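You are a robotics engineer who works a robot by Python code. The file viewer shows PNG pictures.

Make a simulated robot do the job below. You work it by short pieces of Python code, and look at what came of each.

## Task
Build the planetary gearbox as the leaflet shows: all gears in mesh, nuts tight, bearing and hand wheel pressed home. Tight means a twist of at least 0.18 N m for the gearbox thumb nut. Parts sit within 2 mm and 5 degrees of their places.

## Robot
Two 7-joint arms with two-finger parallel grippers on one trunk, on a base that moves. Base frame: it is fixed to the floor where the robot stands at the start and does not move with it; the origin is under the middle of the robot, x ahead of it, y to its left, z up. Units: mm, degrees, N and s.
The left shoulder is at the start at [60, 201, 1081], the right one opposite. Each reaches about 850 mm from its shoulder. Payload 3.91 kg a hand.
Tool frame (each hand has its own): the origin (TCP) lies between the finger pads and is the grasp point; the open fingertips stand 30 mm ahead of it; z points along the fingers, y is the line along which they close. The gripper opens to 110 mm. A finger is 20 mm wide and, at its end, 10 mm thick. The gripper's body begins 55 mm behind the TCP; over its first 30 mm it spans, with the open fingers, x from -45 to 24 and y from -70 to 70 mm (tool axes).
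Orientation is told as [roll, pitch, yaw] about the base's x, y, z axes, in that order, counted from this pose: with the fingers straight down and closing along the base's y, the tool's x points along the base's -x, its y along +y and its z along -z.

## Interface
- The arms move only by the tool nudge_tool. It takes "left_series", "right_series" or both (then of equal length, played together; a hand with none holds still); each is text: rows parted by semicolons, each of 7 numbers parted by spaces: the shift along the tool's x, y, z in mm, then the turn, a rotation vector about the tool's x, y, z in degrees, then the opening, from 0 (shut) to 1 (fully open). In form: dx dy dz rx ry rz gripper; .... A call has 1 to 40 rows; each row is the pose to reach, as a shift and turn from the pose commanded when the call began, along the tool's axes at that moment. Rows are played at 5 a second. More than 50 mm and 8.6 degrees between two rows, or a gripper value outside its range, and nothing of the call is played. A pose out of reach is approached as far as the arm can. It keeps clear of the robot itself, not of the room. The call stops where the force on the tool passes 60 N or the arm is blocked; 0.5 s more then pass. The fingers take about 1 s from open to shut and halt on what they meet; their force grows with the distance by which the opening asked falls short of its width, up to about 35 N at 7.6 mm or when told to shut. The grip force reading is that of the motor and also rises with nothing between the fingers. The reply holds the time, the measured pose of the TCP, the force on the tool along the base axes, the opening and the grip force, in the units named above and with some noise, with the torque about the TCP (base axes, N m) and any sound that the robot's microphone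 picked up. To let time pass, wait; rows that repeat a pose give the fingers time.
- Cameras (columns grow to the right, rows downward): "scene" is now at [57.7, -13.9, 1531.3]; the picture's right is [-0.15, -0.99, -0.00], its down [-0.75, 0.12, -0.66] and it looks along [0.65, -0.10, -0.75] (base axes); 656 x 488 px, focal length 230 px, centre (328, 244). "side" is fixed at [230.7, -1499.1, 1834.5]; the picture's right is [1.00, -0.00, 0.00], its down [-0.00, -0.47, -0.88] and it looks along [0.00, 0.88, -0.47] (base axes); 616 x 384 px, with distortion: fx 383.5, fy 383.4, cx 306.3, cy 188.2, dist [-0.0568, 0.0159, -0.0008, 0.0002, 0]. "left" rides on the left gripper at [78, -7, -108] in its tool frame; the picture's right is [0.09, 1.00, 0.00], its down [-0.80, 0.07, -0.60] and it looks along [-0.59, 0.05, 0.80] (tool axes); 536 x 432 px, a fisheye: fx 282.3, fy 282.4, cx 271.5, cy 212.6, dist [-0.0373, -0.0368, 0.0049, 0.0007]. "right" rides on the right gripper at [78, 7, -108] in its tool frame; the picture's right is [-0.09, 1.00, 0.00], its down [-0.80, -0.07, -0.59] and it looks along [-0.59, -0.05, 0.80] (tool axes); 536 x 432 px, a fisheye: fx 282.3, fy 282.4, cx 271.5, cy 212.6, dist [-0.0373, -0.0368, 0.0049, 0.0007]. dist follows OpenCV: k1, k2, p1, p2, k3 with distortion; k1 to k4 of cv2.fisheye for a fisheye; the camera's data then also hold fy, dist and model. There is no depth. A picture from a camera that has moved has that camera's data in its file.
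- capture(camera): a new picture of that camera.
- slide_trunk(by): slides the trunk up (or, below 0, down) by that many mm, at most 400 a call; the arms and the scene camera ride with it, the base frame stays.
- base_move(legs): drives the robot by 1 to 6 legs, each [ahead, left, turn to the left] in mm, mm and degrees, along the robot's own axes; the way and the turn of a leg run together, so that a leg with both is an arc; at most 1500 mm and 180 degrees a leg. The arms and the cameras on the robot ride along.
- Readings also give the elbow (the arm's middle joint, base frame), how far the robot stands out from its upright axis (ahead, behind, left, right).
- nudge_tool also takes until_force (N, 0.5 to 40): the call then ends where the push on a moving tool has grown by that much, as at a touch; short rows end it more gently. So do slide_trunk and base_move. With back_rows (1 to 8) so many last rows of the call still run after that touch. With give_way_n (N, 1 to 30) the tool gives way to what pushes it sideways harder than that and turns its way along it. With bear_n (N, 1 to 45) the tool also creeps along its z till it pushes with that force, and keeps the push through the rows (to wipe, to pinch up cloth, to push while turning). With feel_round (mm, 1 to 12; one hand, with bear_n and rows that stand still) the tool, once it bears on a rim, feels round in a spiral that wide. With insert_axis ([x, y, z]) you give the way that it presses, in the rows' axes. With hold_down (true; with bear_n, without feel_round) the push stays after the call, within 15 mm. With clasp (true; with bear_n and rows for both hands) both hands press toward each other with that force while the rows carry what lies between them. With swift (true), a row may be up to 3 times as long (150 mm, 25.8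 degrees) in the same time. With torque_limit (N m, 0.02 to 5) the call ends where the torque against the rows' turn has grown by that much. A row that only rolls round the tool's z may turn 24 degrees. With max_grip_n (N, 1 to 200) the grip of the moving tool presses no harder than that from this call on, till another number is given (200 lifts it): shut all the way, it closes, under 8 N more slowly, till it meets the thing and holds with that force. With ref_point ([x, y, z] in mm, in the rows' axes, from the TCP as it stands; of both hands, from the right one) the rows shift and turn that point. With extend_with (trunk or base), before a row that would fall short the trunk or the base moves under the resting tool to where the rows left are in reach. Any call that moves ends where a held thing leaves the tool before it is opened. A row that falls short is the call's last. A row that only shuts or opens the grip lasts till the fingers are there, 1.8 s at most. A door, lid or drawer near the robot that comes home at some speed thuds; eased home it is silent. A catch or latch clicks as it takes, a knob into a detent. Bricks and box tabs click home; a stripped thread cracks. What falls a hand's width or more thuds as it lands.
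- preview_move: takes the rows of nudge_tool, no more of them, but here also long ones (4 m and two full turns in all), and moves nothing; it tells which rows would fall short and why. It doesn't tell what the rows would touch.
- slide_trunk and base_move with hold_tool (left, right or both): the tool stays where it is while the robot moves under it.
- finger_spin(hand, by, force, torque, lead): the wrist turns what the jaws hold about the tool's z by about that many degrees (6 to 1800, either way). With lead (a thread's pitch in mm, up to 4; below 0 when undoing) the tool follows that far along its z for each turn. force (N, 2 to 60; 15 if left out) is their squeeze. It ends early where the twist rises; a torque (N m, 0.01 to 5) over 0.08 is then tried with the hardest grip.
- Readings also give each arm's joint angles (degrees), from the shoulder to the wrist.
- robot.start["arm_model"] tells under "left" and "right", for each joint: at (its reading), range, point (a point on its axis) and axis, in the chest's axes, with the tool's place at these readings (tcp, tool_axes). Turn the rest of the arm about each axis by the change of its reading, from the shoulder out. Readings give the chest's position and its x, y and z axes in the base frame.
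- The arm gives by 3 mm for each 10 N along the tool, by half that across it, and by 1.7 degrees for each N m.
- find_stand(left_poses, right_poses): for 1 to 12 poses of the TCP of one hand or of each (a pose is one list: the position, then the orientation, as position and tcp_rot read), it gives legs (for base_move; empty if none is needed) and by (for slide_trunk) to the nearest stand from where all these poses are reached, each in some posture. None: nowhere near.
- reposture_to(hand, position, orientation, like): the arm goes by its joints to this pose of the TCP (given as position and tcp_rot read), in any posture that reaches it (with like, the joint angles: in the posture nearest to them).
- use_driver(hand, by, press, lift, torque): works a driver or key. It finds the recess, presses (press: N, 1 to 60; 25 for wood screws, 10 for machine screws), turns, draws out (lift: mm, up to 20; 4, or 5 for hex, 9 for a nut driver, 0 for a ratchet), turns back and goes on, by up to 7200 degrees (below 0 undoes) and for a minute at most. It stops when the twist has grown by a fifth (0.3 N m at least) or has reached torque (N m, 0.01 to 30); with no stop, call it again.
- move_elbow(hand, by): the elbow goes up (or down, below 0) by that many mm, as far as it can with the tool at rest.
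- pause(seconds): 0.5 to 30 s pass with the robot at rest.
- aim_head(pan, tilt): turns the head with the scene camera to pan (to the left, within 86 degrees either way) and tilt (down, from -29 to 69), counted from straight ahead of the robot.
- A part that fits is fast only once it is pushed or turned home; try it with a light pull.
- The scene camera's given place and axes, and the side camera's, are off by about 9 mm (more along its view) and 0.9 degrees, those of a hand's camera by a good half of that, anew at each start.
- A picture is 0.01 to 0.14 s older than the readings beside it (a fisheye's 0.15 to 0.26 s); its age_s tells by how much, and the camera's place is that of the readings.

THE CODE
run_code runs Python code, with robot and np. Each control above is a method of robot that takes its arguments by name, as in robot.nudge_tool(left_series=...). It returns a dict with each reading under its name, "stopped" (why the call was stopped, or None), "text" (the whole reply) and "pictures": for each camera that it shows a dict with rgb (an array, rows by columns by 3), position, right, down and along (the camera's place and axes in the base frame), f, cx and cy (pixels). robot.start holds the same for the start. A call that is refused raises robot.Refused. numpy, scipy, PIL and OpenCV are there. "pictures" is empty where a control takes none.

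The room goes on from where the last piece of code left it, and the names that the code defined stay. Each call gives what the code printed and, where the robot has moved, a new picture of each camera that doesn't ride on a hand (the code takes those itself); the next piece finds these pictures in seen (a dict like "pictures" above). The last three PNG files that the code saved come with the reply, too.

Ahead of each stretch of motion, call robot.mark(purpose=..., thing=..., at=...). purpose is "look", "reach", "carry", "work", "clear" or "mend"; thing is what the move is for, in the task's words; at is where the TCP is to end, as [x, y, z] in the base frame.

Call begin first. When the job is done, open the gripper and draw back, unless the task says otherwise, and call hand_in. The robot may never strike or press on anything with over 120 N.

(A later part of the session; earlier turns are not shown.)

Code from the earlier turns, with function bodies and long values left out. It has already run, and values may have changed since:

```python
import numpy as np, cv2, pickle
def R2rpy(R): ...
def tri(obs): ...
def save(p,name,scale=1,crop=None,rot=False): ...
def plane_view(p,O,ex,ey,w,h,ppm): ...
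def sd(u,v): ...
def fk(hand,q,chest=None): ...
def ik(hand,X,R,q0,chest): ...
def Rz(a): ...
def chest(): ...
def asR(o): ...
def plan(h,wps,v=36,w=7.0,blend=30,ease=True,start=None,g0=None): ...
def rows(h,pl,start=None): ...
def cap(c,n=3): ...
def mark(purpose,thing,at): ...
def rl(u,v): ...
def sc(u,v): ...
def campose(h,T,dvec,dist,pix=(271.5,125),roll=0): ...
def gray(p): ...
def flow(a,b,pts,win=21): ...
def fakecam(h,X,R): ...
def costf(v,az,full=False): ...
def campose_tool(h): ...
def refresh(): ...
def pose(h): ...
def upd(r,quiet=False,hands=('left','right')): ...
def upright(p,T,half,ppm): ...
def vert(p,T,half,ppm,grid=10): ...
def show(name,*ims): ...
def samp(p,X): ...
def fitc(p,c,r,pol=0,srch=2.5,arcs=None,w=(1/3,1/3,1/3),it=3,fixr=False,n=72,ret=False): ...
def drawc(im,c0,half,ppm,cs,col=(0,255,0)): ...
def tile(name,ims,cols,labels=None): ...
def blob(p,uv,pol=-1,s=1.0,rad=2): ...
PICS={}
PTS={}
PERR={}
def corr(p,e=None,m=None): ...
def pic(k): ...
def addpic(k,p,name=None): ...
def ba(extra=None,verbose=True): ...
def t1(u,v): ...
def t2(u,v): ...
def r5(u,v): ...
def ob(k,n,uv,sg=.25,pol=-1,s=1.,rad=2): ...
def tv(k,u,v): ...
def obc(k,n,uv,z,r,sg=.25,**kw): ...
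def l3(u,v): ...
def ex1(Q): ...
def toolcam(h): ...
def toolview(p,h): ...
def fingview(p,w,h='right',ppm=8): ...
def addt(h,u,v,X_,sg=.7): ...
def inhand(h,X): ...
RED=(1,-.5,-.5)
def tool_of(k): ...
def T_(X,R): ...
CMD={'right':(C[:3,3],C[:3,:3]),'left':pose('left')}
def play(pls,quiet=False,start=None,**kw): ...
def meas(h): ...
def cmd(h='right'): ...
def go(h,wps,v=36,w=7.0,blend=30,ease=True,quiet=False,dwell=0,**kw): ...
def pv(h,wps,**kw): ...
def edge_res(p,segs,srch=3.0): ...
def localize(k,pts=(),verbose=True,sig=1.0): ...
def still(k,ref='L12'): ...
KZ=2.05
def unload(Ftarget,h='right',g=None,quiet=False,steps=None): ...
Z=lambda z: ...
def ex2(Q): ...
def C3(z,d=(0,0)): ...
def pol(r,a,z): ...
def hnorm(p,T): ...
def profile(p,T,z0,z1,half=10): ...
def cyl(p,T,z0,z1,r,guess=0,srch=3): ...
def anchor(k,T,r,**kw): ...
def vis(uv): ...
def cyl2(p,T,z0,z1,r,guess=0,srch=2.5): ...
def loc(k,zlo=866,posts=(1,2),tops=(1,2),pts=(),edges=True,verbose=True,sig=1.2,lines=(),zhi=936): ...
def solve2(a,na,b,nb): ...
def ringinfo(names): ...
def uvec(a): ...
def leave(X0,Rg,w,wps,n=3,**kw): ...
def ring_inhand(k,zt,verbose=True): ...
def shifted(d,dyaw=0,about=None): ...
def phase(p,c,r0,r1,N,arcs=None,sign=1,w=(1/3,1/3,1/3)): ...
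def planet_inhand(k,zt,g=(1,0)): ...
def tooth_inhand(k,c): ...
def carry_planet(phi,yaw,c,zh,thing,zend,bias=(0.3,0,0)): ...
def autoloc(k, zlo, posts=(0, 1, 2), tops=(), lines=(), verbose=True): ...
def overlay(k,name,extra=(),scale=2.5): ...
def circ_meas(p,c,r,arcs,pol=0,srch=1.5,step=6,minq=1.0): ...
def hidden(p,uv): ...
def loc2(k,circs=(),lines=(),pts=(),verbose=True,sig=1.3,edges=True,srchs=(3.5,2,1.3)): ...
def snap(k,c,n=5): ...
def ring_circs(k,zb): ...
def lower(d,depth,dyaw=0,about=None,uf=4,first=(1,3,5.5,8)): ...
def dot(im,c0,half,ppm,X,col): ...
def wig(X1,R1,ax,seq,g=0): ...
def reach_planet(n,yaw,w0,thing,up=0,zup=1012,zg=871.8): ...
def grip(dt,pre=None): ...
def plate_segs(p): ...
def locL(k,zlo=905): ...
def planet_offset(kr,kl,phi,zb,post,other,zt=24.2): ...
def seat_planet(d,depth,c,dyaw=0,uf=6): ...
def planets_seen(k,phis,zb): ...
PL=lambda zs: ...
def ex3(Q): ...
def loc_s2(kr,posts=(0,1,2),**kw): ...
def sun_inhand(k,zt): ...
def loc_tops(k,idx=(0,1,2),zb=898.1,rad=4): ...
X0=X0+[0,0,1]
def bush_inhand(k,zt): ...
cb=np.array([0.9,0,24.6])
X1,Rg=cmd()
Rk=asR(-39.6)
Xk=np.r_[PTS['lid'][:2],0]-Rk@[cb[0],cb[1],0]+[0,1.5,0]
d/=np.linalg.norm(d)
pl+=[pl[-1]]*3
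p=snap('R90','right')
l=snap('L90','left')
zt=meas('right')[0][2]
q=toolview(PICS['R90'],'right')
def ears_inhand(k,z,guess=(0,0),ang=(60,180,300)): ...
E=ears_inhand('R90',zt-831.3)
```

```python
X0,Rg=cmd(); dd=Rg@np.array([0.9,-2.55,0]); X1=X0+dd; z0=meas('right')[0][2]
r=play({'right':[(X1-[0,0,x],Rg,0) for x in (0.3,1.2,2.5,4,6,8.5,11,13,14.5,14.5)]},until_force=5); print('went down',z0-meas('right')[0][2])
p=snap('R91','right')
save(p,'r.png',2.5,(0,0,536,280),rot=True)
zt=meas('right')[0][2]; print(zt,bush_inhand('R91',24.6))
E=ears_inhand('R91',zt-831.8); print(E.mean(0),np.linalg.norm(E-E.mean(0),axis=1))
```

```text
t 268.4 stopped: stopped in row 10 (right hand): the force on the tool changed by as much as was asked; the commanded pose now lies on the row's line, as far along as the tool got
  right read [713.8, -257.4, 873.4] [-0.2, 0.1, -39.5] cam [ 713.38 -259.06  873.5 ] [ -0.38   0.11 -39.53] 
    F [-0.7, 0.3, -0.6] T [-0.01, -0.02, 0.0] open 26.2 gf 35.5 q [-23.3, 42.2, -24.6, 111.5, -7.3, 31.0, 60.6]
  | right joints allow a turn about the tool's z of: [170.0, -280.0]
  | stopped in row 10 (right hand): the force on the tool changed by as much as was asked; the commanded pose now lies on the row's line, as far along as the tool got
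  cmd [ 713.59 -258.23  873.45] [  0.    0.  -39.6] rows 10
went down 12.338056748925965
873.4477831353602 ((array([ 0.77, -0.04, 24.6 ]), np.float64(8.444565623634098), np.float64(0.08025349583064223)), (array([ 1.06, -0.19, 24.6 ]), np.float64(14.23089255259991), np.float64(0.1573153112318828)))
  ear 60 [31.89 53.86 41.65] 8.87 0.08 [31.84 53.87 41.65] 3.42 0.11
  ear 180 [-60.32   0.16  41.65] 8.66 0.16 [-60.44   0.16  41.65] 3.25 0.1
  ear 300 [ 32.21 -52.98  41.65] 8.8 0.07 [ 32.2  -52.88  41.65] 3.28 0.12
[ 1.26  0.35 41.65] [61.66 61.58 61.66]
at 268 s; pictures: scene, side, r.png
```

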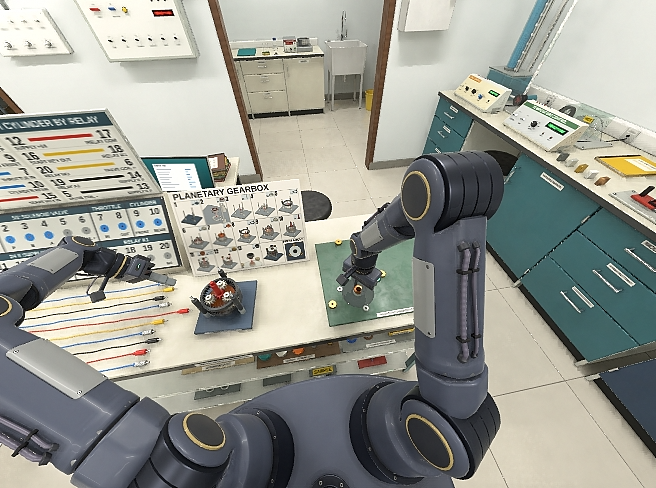

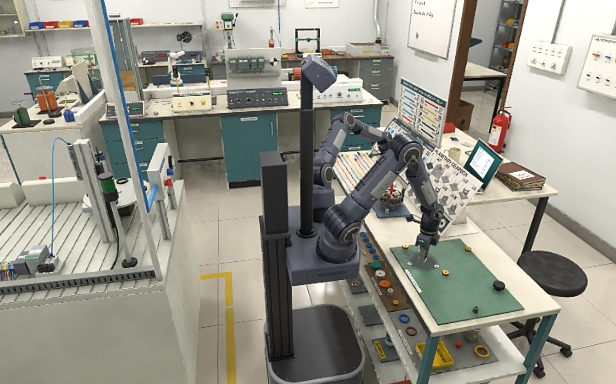

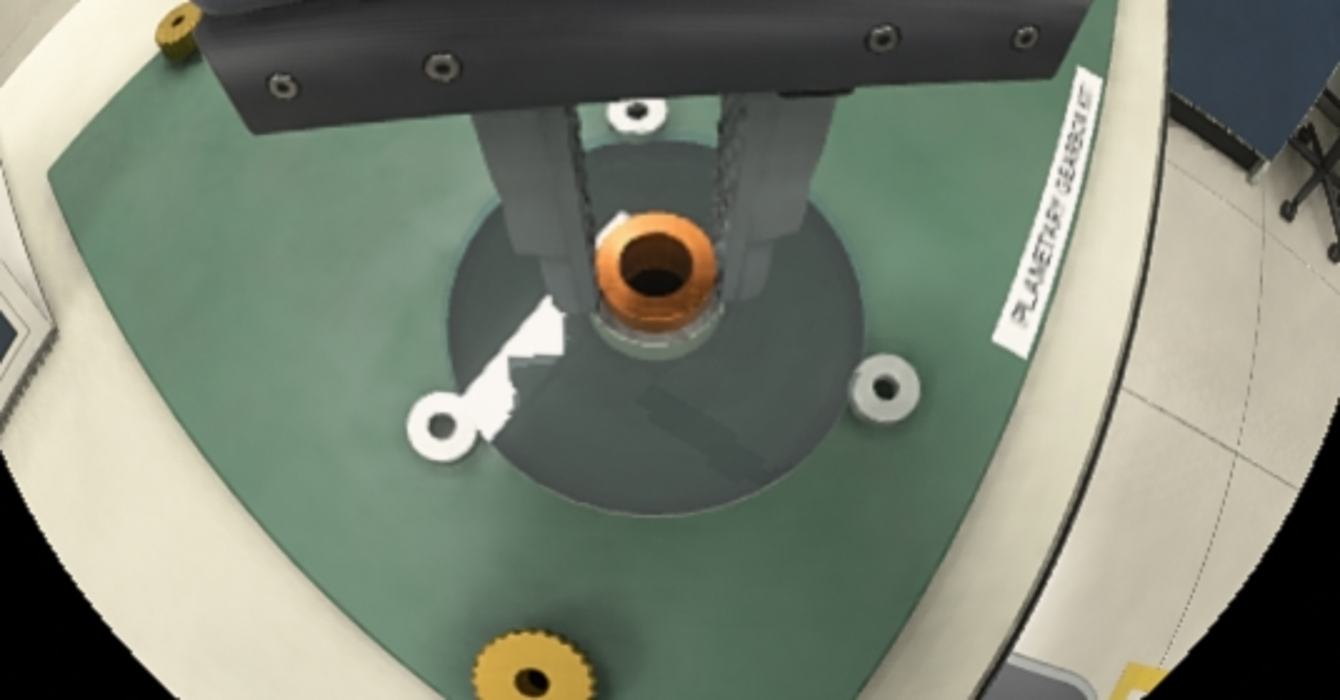

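```python
ims=[]
for k in('R89','R90','R91'):
    q=toolview(PICS[k],'right'); im=plane_view(q,np.array([15.0,22,15]),np.array([0,-1.,0]),np.array([0,0,1.]),44,40,12).copy()
    for z in range(15,56,5): cv2.putText(im,str(z),(2,(z-15)*12+4),0,.45,(255,0,255),1); cv2.drawMarker(im,(int(20.7*12),(z-15)*12),(255,0,255),cv2.MARKER_CROSS,7,1)
    ims.append(im)
show('t.png',*ims)
l=snap('L91','left',9); l=still('L91','L72'); l0=still('L90','L72')
show('l.png',vert(l0,np.r_[PTS['lid'][:2],850],(50,30),8,5),vert(l,np.r_[PTS['lid'][:2],850],(50,30),8,5))
```

```text
at 268 s; pictures: t.png, l.png
```

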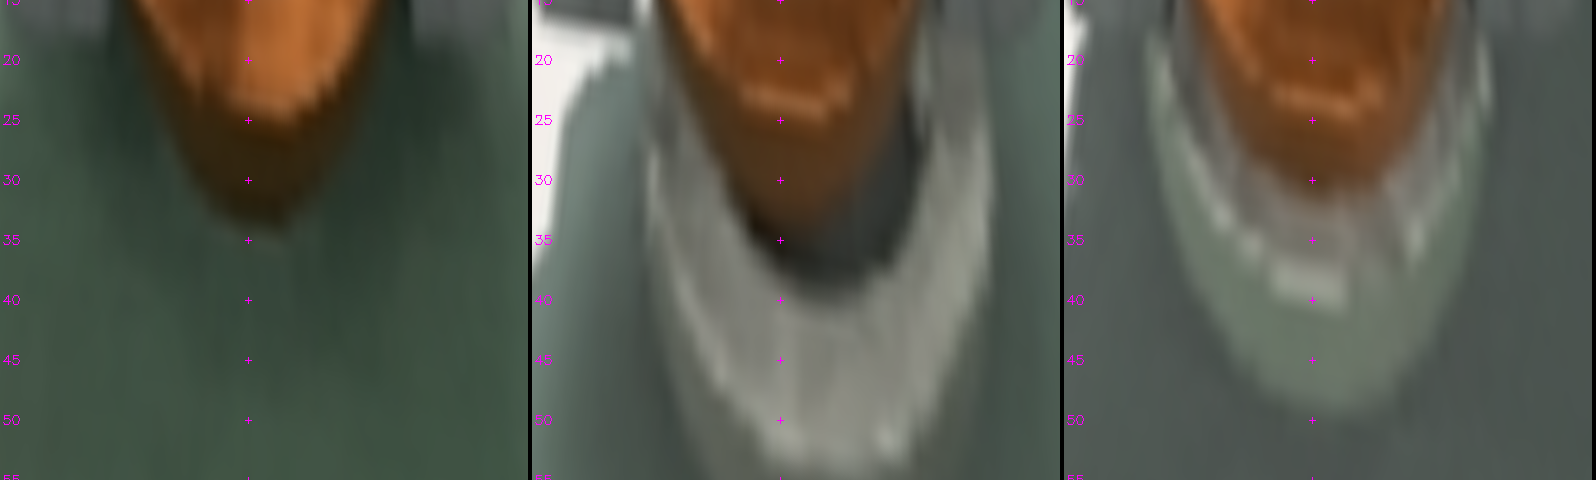

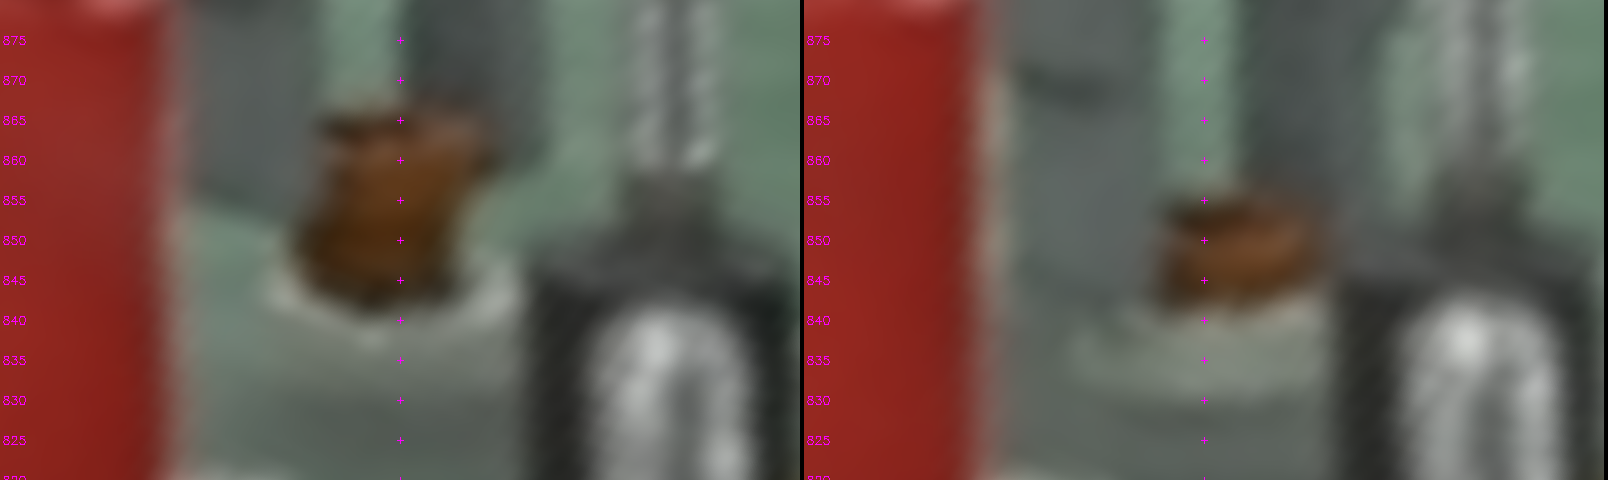

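```python
X0,Rg=cmd(); mark('work','orange bush',X0-[0,0,1])
r=play({'right':[(X0-[0,0,x],Rg,0) for x in (2,4.5,4.5,4.5,4.5)]})
p=snap('R92','right')
save(p,'r.png',2.5,(0,0,536,280),rot=True)
zt=meas('right')[0][2]; print(zt,bush_inhand('R92',24.6))
E=ears_inhand('R92',41.5); print(E.mean(0),np.linalg.norm(E-E.mean(0),axis=1))
```

```text
t 269.4 stopped: None
  right read [713.8, -257.4, 873.0] [-0.1, 0.1, -39.5] cam [ 713.41 -259.1   873.17] [ -0.27   0.12 -39.53] 
    F [-1.6, -0.9, 13.1] T [0.02, 0.05, 0.03] open 26.2 gf 34.6 q [-23.1, 42.3, -24.5, 111.4, -7.2, 30.9, 60.5]
  | left_mean force: [0.48, 0.19, 0.08]
  | right_mean force: [-0.51, -1.5, 12.9]
  | right joints allow a turn about the tool's z of: [170.0, -280.0]
  cmd [ 713.59 -258.23  868.95] [  0.    0.  -39.6] rows 5
873.0864665871605 ((array([ 0.77, -0.04, 24.6 ]), np.float64(8.448269691443441), np.float64(0.08183251744471086)), (array([ 1.21, -0.32, 24.6 ]), np.float64(14.197163910795025), np.float64(0.1255385295989928)))
  ear 60 [31.86 53.88 41.5 ] 8.84 0.08 [31.87 53.8  41.5 ] 3.41 0.08
  ear 180 [-60.46   0.08  41.5 ] 8.64 0.19 [-60.61   0.14  41.5 ] 3.18 0.15
  ear 300 [ 32.16 -53.12  41.5 ] 8.84 0.09 [ 32.06 -53.01  41.5 ] 3.35 0.1
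[ 1.19  0.28 41.5 ] [61.75 61.65 61.73]
at 269 s; pictures: scene, side, r.png
```

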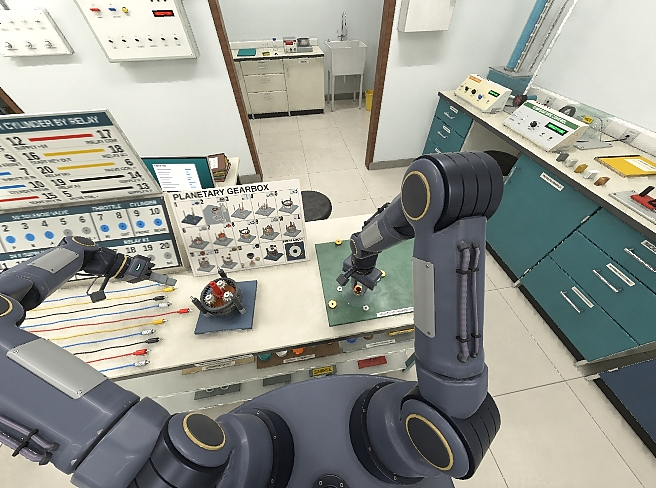

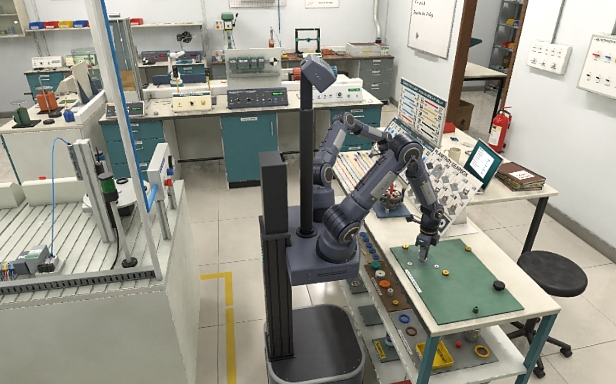

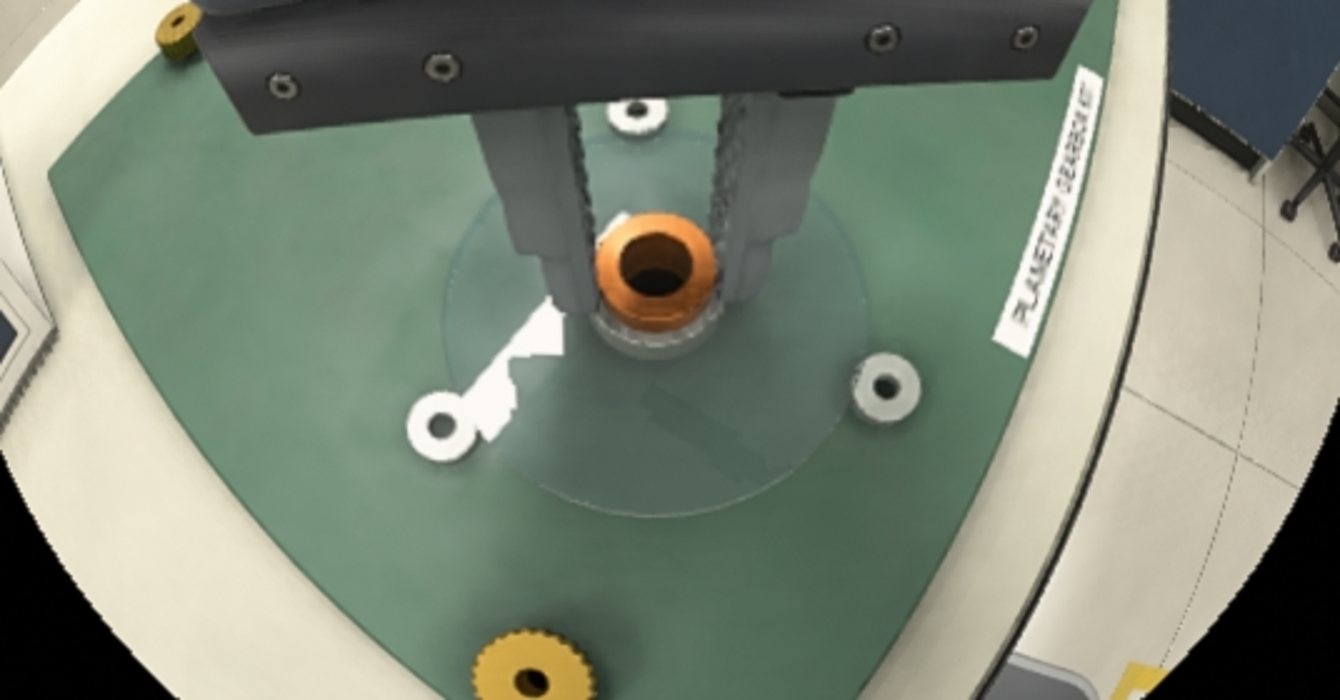

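```python
X0,Rg=cmd(); mark('work','orange bush',meas('right')[0]-[0,0,.5])
r=play({'right':[(X0,Rg,0)]*8},bear_n=40)
p=snap('R93','right')
save(p,'r.png',2.5,(0,0,536,280),rot=True)
zt=meas('right')[0][2]; print(zt,bush_inhand('R93',24.6))
E=ears_inhand('R93',41.5); print(E.mean(0),np.linalg.norm(E-E.mean(0),axis=1))
ims=[]
for k in('R91','R92','R93'):
    q=toolview(PICS[k],'right'); im=plane_view(q,np.array([15.0,22,15]),np.array([0,-1.,0]),np.array([0,0,1.]),44,40,12).copy()
    for z in range(15,56,5): cv2.putText(im,str(z),(2,(z-15)*12+4),0,.45,(255,0,255),1); cv2.drawMarker(im,(int(20.7*12),(z-15)*12),(255,0,255),cv2.MARKER_CROSS,7,1)
    ims.append(im)
show('t.png',*ims)
```

```text
t 271.2 stopped: None
  right read [713.1, -258.1, 872.1] [-0.1, 0.1, -39.5] cam [ 714.42 -258.3   873.24] [ -0.21   0.07 -39.46] 
    F [-4.0, -3.8, 36.4] T [-0.05, 0.08, -0.02] open 26.2 gf 35.0 q [-22.9, 42.5, -24.5, 111.1, -7.1, 30.9, 60.3]
  | left_mean force: [-0.28, -0.03, 0.17]
  | right_mean force: [-3.7, -3.64, 36.23]
  | right joints allow a turn about the tool's z of: [170.0, -280.0]
  cmd [ 713.59 -258.23  872.67] [  0.    0.  -39.6] rows 8
872.6677548418145 ((array([ 0.66, -0.06, 24.6 ]), np.float64(8.464419248930797), np.float64(0.0680827286405324)), (array([ 1.03, -0.29, 24.6 ]), np.float64(14.25348681060216), np.float64(0.15420737818171615)))
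  ear 60 [31.86 53.87 41.5 ] 8.86 0.08 [31.87 53.8  41.5 ] 3.41 0.07
  ear 180 [-60.63   0.04  41.5 ] 8.68 0.13 [-60.67   0.05  41.5 ] 3.21 0.15
  ear 300 [ 32.05 -53.22  41.5 ] 8.9 0.09 [ 32.09 -53.28  41.5 ] 3.25 0.13
[ 1.1   0.23 41.5 ] [61.83 61.72 61.77]
at 271 s; pictures: scene, side, r.png, t.png
```

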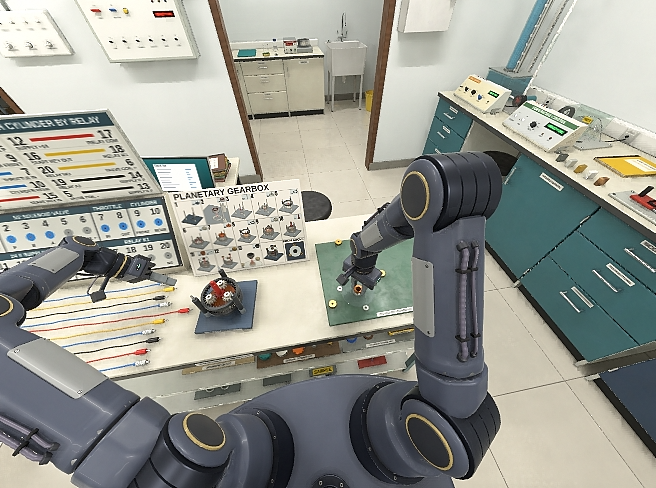

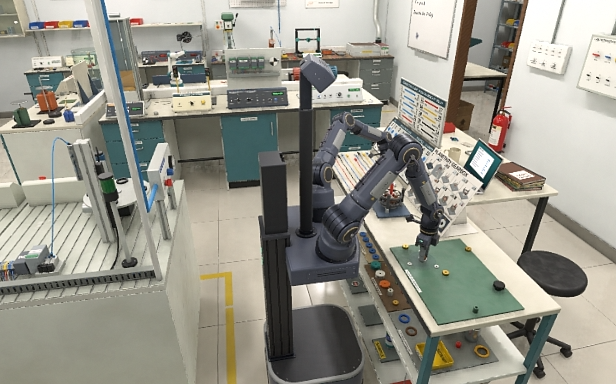

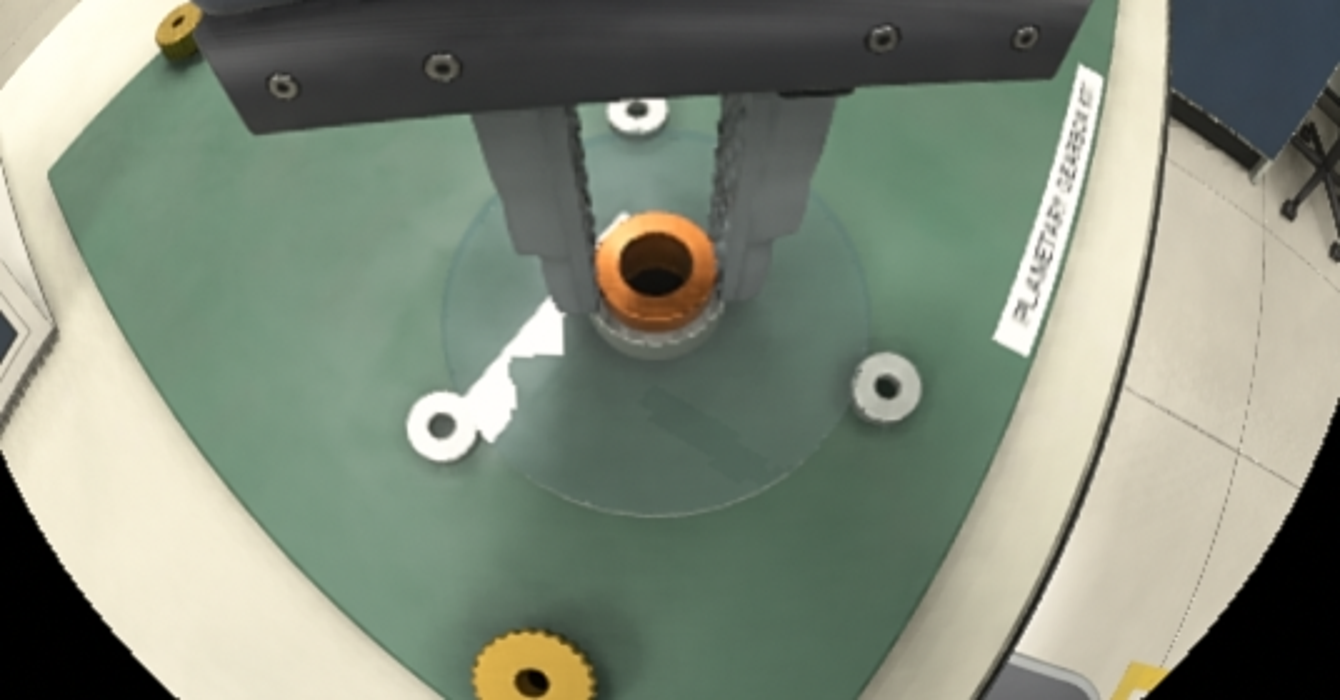

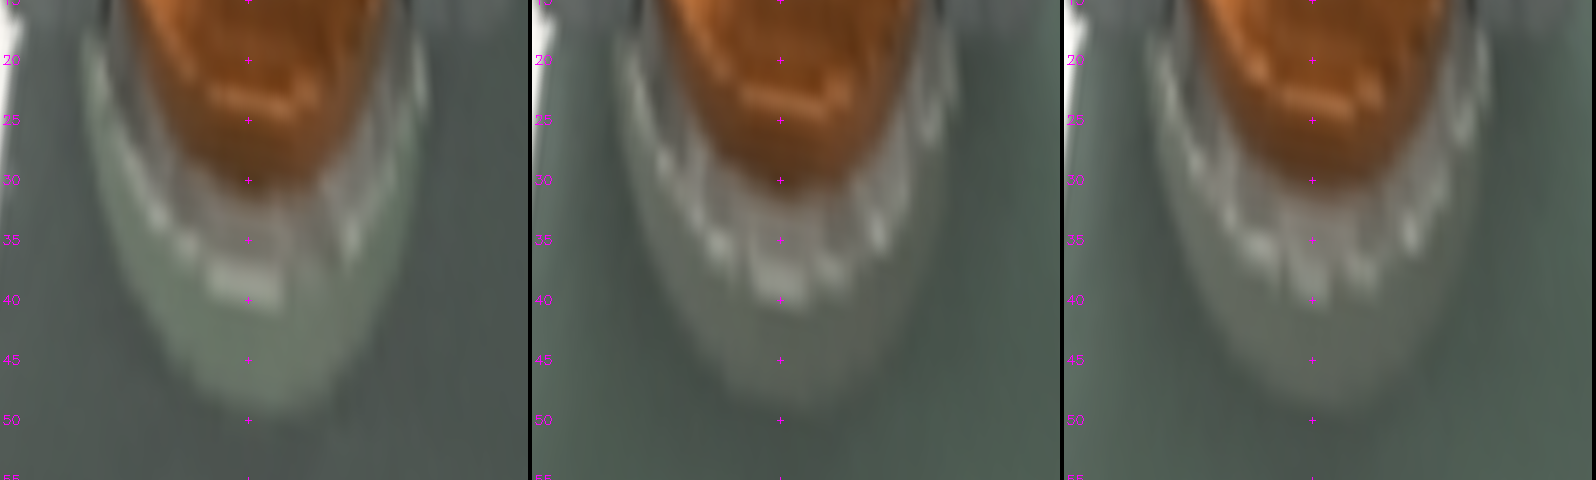

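```python
print(KZ)
X0,Rg=cmd(); d=12.0; X0=X0.copy(); X0[2]=meas('right')[0][2]-d; CMD['right']=(X0.copy(),Rg)
mark('reach','lid',np.r_[X0[:2],863.3])
r=play({'right':[(X0+[0,0,6],Rg,0),(X0+[0,0,d],Rg,0),(X0+[0,0,d+.5],Rg,46/110),(X0+[0,0,d+.5],Rg,46/110),(X0+[0,0,d+.5],Rg,46/110),(X0+[0,0,d+.5],Rg,46/110)]})
p=snap('R94','right')
save(p,'r.png',2.5,(0,0,536,280),rot=True)
zt=meas('right')[0][2]; print(zt,bush_inhand('R94',zt-848.3))
E=ears_inhand('R94',zt-831.4); print(E.mean(0),np.linalg.norm(E-E.mean(0),axis=1))
```

```text
2.05
t 272.9 stopped: None
  right read [713.0, -257.5, 870.9] [-0.1, 0.1, -39.5] cam [ 712.32 -257.7   871.73] [ -0.32   0.08 -39.51] 
    F [-0.4, 0.0, -0.3] T [-0.01, 0.0, -0.04] open 46.5 gf 0.0 q [-23.4, 42.4, -24.7, 111.7, -7.1, 30.5, 60.6]
  | left_mean force: [-0.03, 0.04, -0.1]
  | right_mean force: [0.18, -0.19, 0.0]
  | right joints allow a turn about the tool's z of: [170.0, -280.0]
  cmd [ 713.59 -258.23  873.17] [  0.    0.  -39.6] rows 6
871.3172371118253 ((array([-0.06, -0.  , 23.02]), np.float64(8.419194631078502), np.float64(0.07497055705828157)), (array([ 0.26, -0.13, 23.02]), np.float64(14.143760123669239), np.float64(0.15315482017749527)))
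  ear 60 [30.93 53.8  39.92] 8.85 0.07 [31.05 53.81 39.92] 3.38 0.06
  ear 180 [-61.25   0.33  39.92] 8.88 0.11 [-61.12   0.17  39.92] 3.11 0.1
  ear 300 [ 31.36 -52.83  39.92] 8.79 0.1 [ 31.29 -52.84  39.92] 3.31 0.11
[ 0.35  0.43 39.92] [61.51 61.6  61.63]
at 273 s; pictures: scene, side, r.png
```

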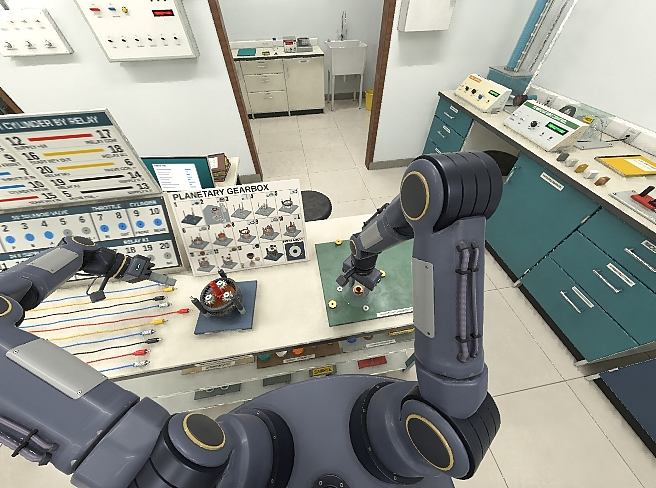

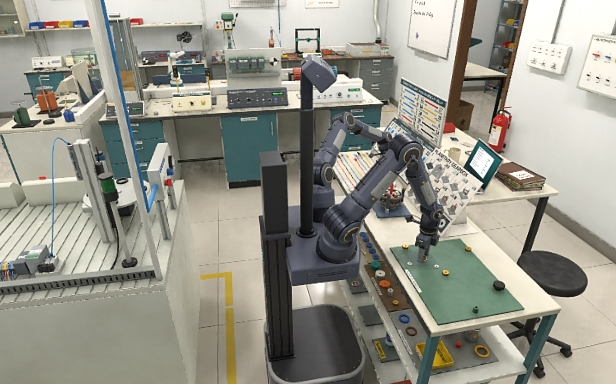

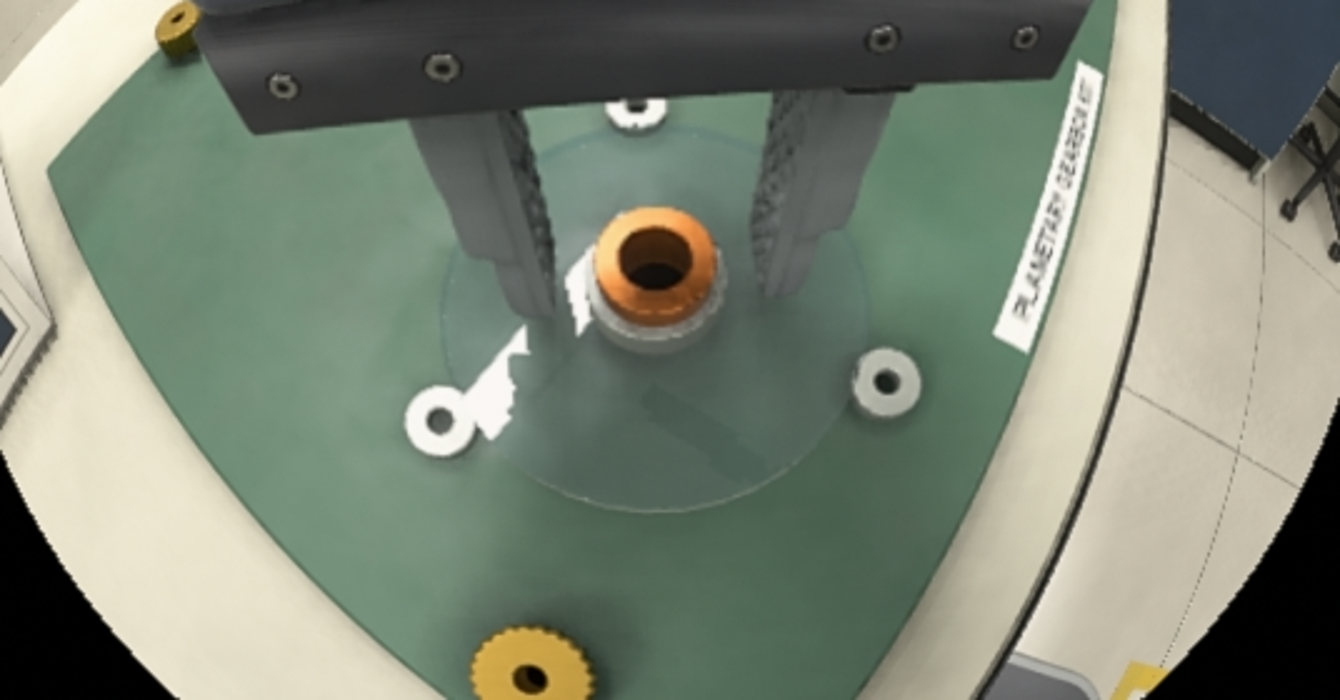

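```python
X0,Rg=cmd(); X1=X0+Rg@np.array([-0.7,0.3,8.0])
r=play({'right':[((X0+X1)/2,Rg,46/110),(X1,Rg,46/110),(X1,Rg,0),(X1,Rg,0)]})
p=snap('R95','right')
save(p,'r.png',2.5,(0,0,536,280),rot=True)
zt=meas('right')[0][2]; print(zt,bush_inhand('R95',zt-848.3))
E=ears_inhand('R95',32.4,ang=(60,300)); print(E.mean(0),np.linalg.norm(E[0]-E[1])/np.sqrt(3))
```

```text
t 275.1 stopped: None
  right read [714.2, -258.5, 863.9] [-0.3, 0.1, -39.6] cam [ 712.76 -259.23  863.47] [ -0.41   0.06 -39.49] 
    F [-0.3, -0.5, 0.3] T [0.06, -0.04, 0.02] open 32.9 gf 35.0 q [-22.7, 43.7, -24.5, 111.5, -7.0, 29.4, 60.4]
  | left_mean force: [-0.26, 0.15, -0.38]
  | right_mean force: [0.36, -0.09, 0.73]
  | right joints allow a turn about the tool's z of: [170.0, -280.0]
  cmd [ 714.32 -258.45  865.17] [  0.    0.  -39.6] rows 4
863.6826511848121 ((array([-0.1 , -0.14, 15.38]), np.float64(8.425746089412021), np.float64(0.07235640762190403)), (array([ 0.31, -0.34, 15.38]), np.float64(14.35486278661283), np.float64(0.16493521167313316)))
  ear 60 [31.25 53.89 32.4 ] 8.91 0.09 [31.2  53.88 32.4 ] 3.43 0.08
  ear 300 [ 31.52 -53.5   32.4 ] 8.92 0.11 [ 31.46 -53.57  32.4 ] 3.37 0.07
[31.39  0.2  32.4 ] 62.001544123973424
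at 275 s; pictures: scene, side, r.png
```

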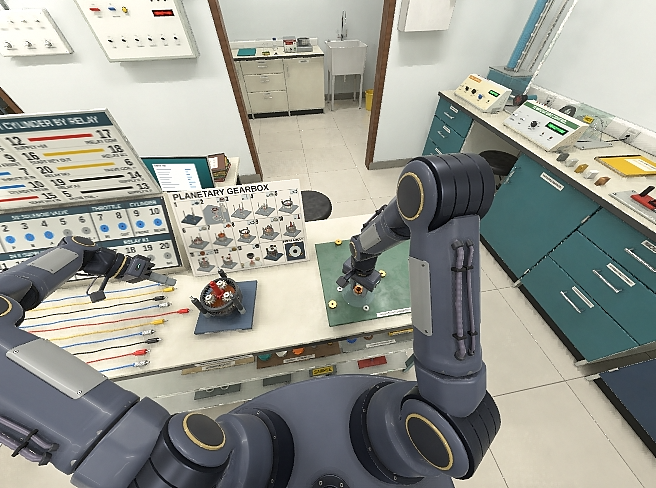

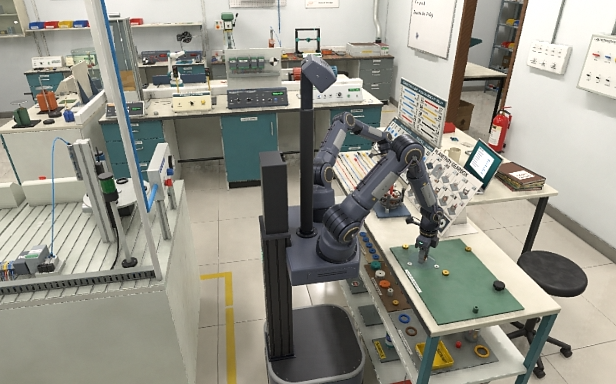

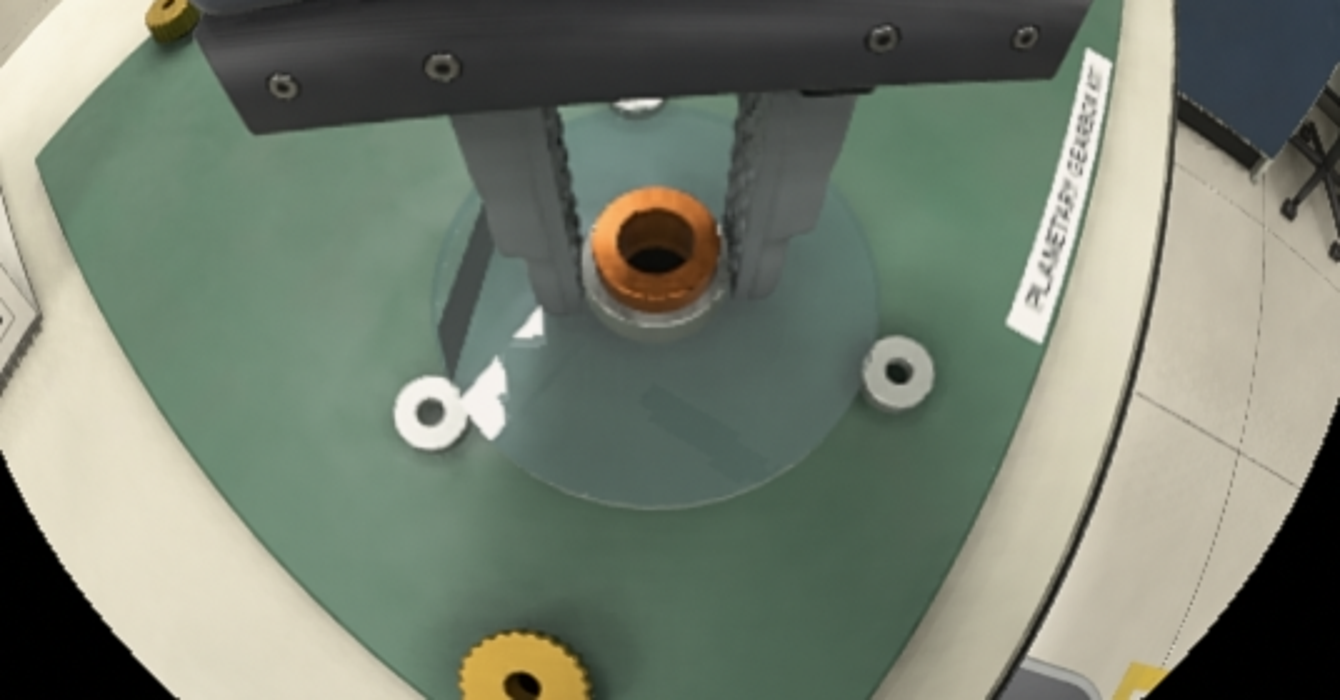

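```python
cl=np.array([0.55,0.15,36.6])
X1,Rg=cmd(); Rk=asR(7.0); Xk=C3(0)-Rk@[cl[0],cl[1],0]+[-1.3,0.8,0]
d=np.r_[X1[:2]-Xk[:2],0]; d/=np.linalg.norm(d)
mark('carry','lid',Xk+[0,0,971.7])
pl=[(X1+[0,0,dz],Rg,0) for dz in(8,30)]
pl+=plan('right',[(X1-d*20+[0,0,100],Rg,None),(Xk+d*170+[0,0,1026],Rk,None),(Xk+[0,0,1026],Rk,None),(Xk+[0,0,1004.5],Rk,None)],v=38,blend=15,start=(X1+[0,0,30],Rg))
pl+=[pl[-1]]*3
r=play({'right':pl})
p=snap('R96','right'); l=snap('L96','left')
save(p,'r.png',2.5,(0,0,536,280),rot=True)
E=ears_inhand('R96',32.0,ang=(60,300)); print(E.mean(0),np.linalg.norm(E[0]-E[1])/np.sqrt(3)); print(bush_inhand('R96',15.3))
l=still('L96','L72'); show('l.png',vert(l,C3(960),(85,45),7))
```

```text
t 279.6 stopped: None
  right read [659.7, 170.2, 1002.6] [0.0, 0.2, 7.1] cam [ 661.09  170.49 1001.44] [-0.16  0.06  7.1 ] 
    F [0.4, -0.1, -0.6] T [0.03, -0.04, -0.01] open 32.9 gf 34.7 q [-52.4, 75.2, -5.7, 38.3, -7.1, 82.1, 55.5]
  | left_mean force: [0.41, 0.14, 0.18]
  | right_mean force: [-0.1, -0.4, -1.29]
  | right joints allow a turn about the tool's z of: [130.0, -240.0]
  cmd [ 658.95  169.52 1004.5 ] [0. 0. 7.] rows 20
  ear 60 [31.62 53.53 32.  ] 8.53 0.08 [31.69 53.54 32.  ] 3.74 0.04
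  ear 300 [ 31.56 -53.26  32.  ] 8.57 0.07 [ 31.69 -53.31  32.  ] 3.55 0.07
[31.59  0.14 32.  ] 61.657668649924005
((array([-0.09, -0.13, 15.3 ]), np.float64(8.433202764342662), np.float64(0.11586034981414783)), (array([ 0.44, -0.54, 15.3 ]), np.float64(14.384962084951537), np.float64(0.1502243337609644)))
at 280 s; pictures: scene, side, r.png, l.png
```

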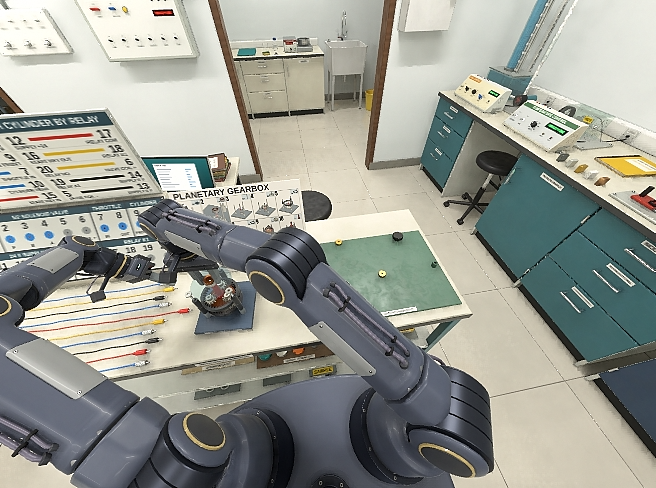

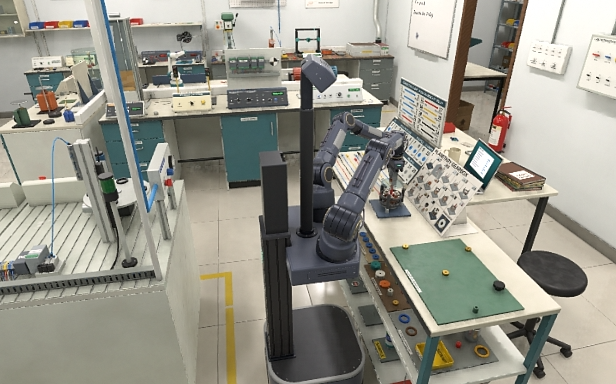

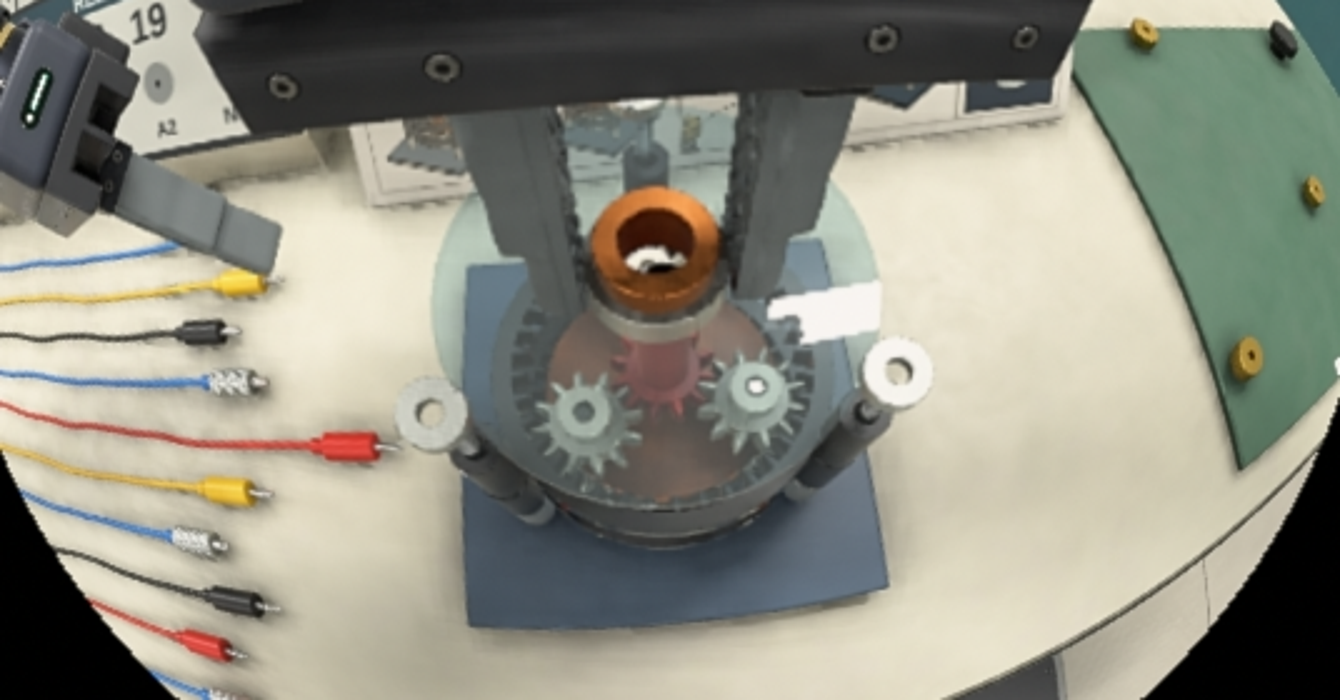

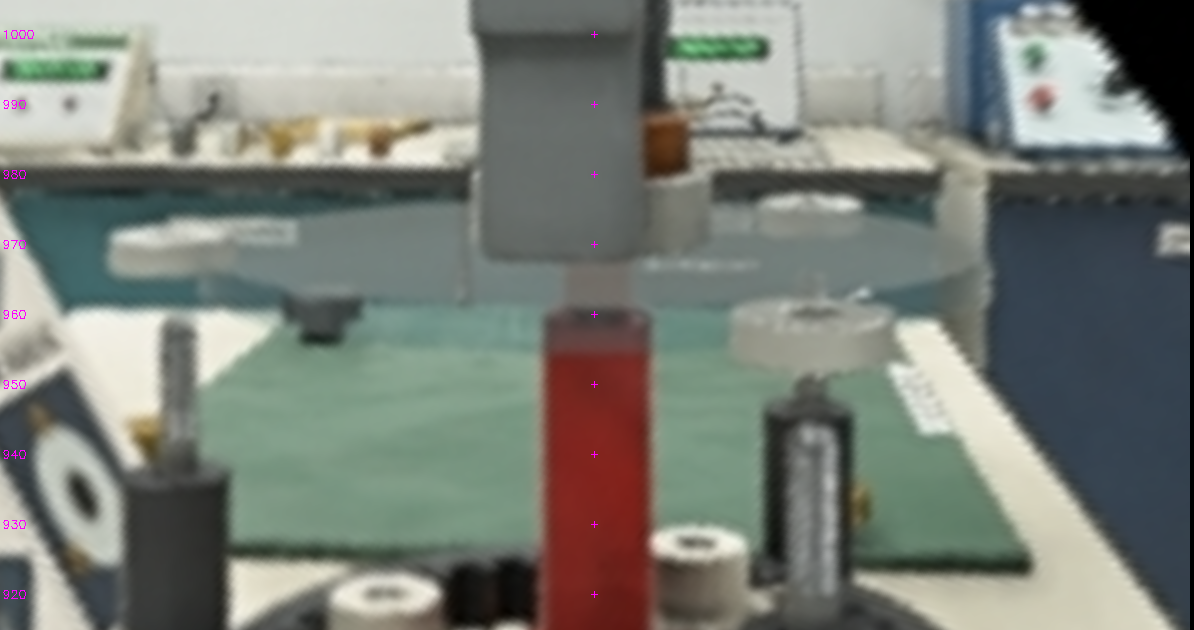

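```python
k='R96'; PERR.pop(k,None)
p=loc2(k,circs=[(C3(898.1),54.45,[(a,a) for a in np.arange(160,215,4)],0,6)][:0],lines=[(PTS['pt%d'%i],z,z+10,7.6) for i in (1,2) for z in (900,918)])
X9,Rt=tool_of(k); print(X9,R2rpy(Rt))
Ew=[X9+Rt@np.array(e) for e in ([31.55,53.65,32.0],[31.6,-53.35,32.0])]
print('ear-post',Ew[0]-PTS['pt1'],Ew[1]-PTS['pt2'],'centre',X9+Rt@cl-C3(0))
for i in(1,2):
    print(i,cyl2(p,PTS['pt%d'%i],936,944,2.9)[:3], cyl2(p,PTS['pt%d'%i],918,930,7.6)[:2])
print('post0',cyl2(p,PTS['pt0'],940,950,2.9)[:3], cyl2(p,PTS['pt0'],920,930,7.6)[:2],'red',cyl2(p,C3(0),925,940,7.8)[:3])
overlay(k,'r.png',extra=[(C3(910.1),54.45)]+[(np.r_[PTS['pt%d'%i][:2],935.1],7.6) for i in range(3)])
show('t.png',*[vert(p,np.r_[PTS['pt%d'%i][:2],945],(18,40),9) for i in range(3)])
```

```text
R96 err [ 0.52  0.04 -0.14 -0.    0.02 -0.01] edges [(16, -0.08, 0.17), (16, -0.07, 0.19), (23, 0.04, 0.25)] lines [-0.7  -1.3  -1.3  -1.16] pts []
[ 661.57  170.52 1001.26] [-0.15  0.08  7.09]
ear-post [ 0.86  1.54 11.07] [ 1.15  1.58 11.35] centre [  1.28   1.69 964.66]
1 (np.float64(-2.34), np.float64(3.149999999999998), array([ 0.8 , -0.61,  0.  ])) (np.float64(-2.0599999999999996), np.float64(7.849999999999998))
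2 (np.float64(-1.8599999999999994), np.float64(2.849999999999999), array([-0.73, -0.69,  0.  ])) (np.float64(-1.1999999999999988), np.float64(7.599999999999999))
post0 (np.float64(-0.039999999999997815), np.float64(3.149999999999998), array([ 0.07, -1.  ,  0.  ])) (np.float64(0.3400000000000025), np.float64(7.649999999999999)) red (np.float64(1.6600000000000037), np.float64(8.049999999999997), array([ 0.03, -1.  ,  0.  ]))
at 280 s; pictures: r.png, t.png
```

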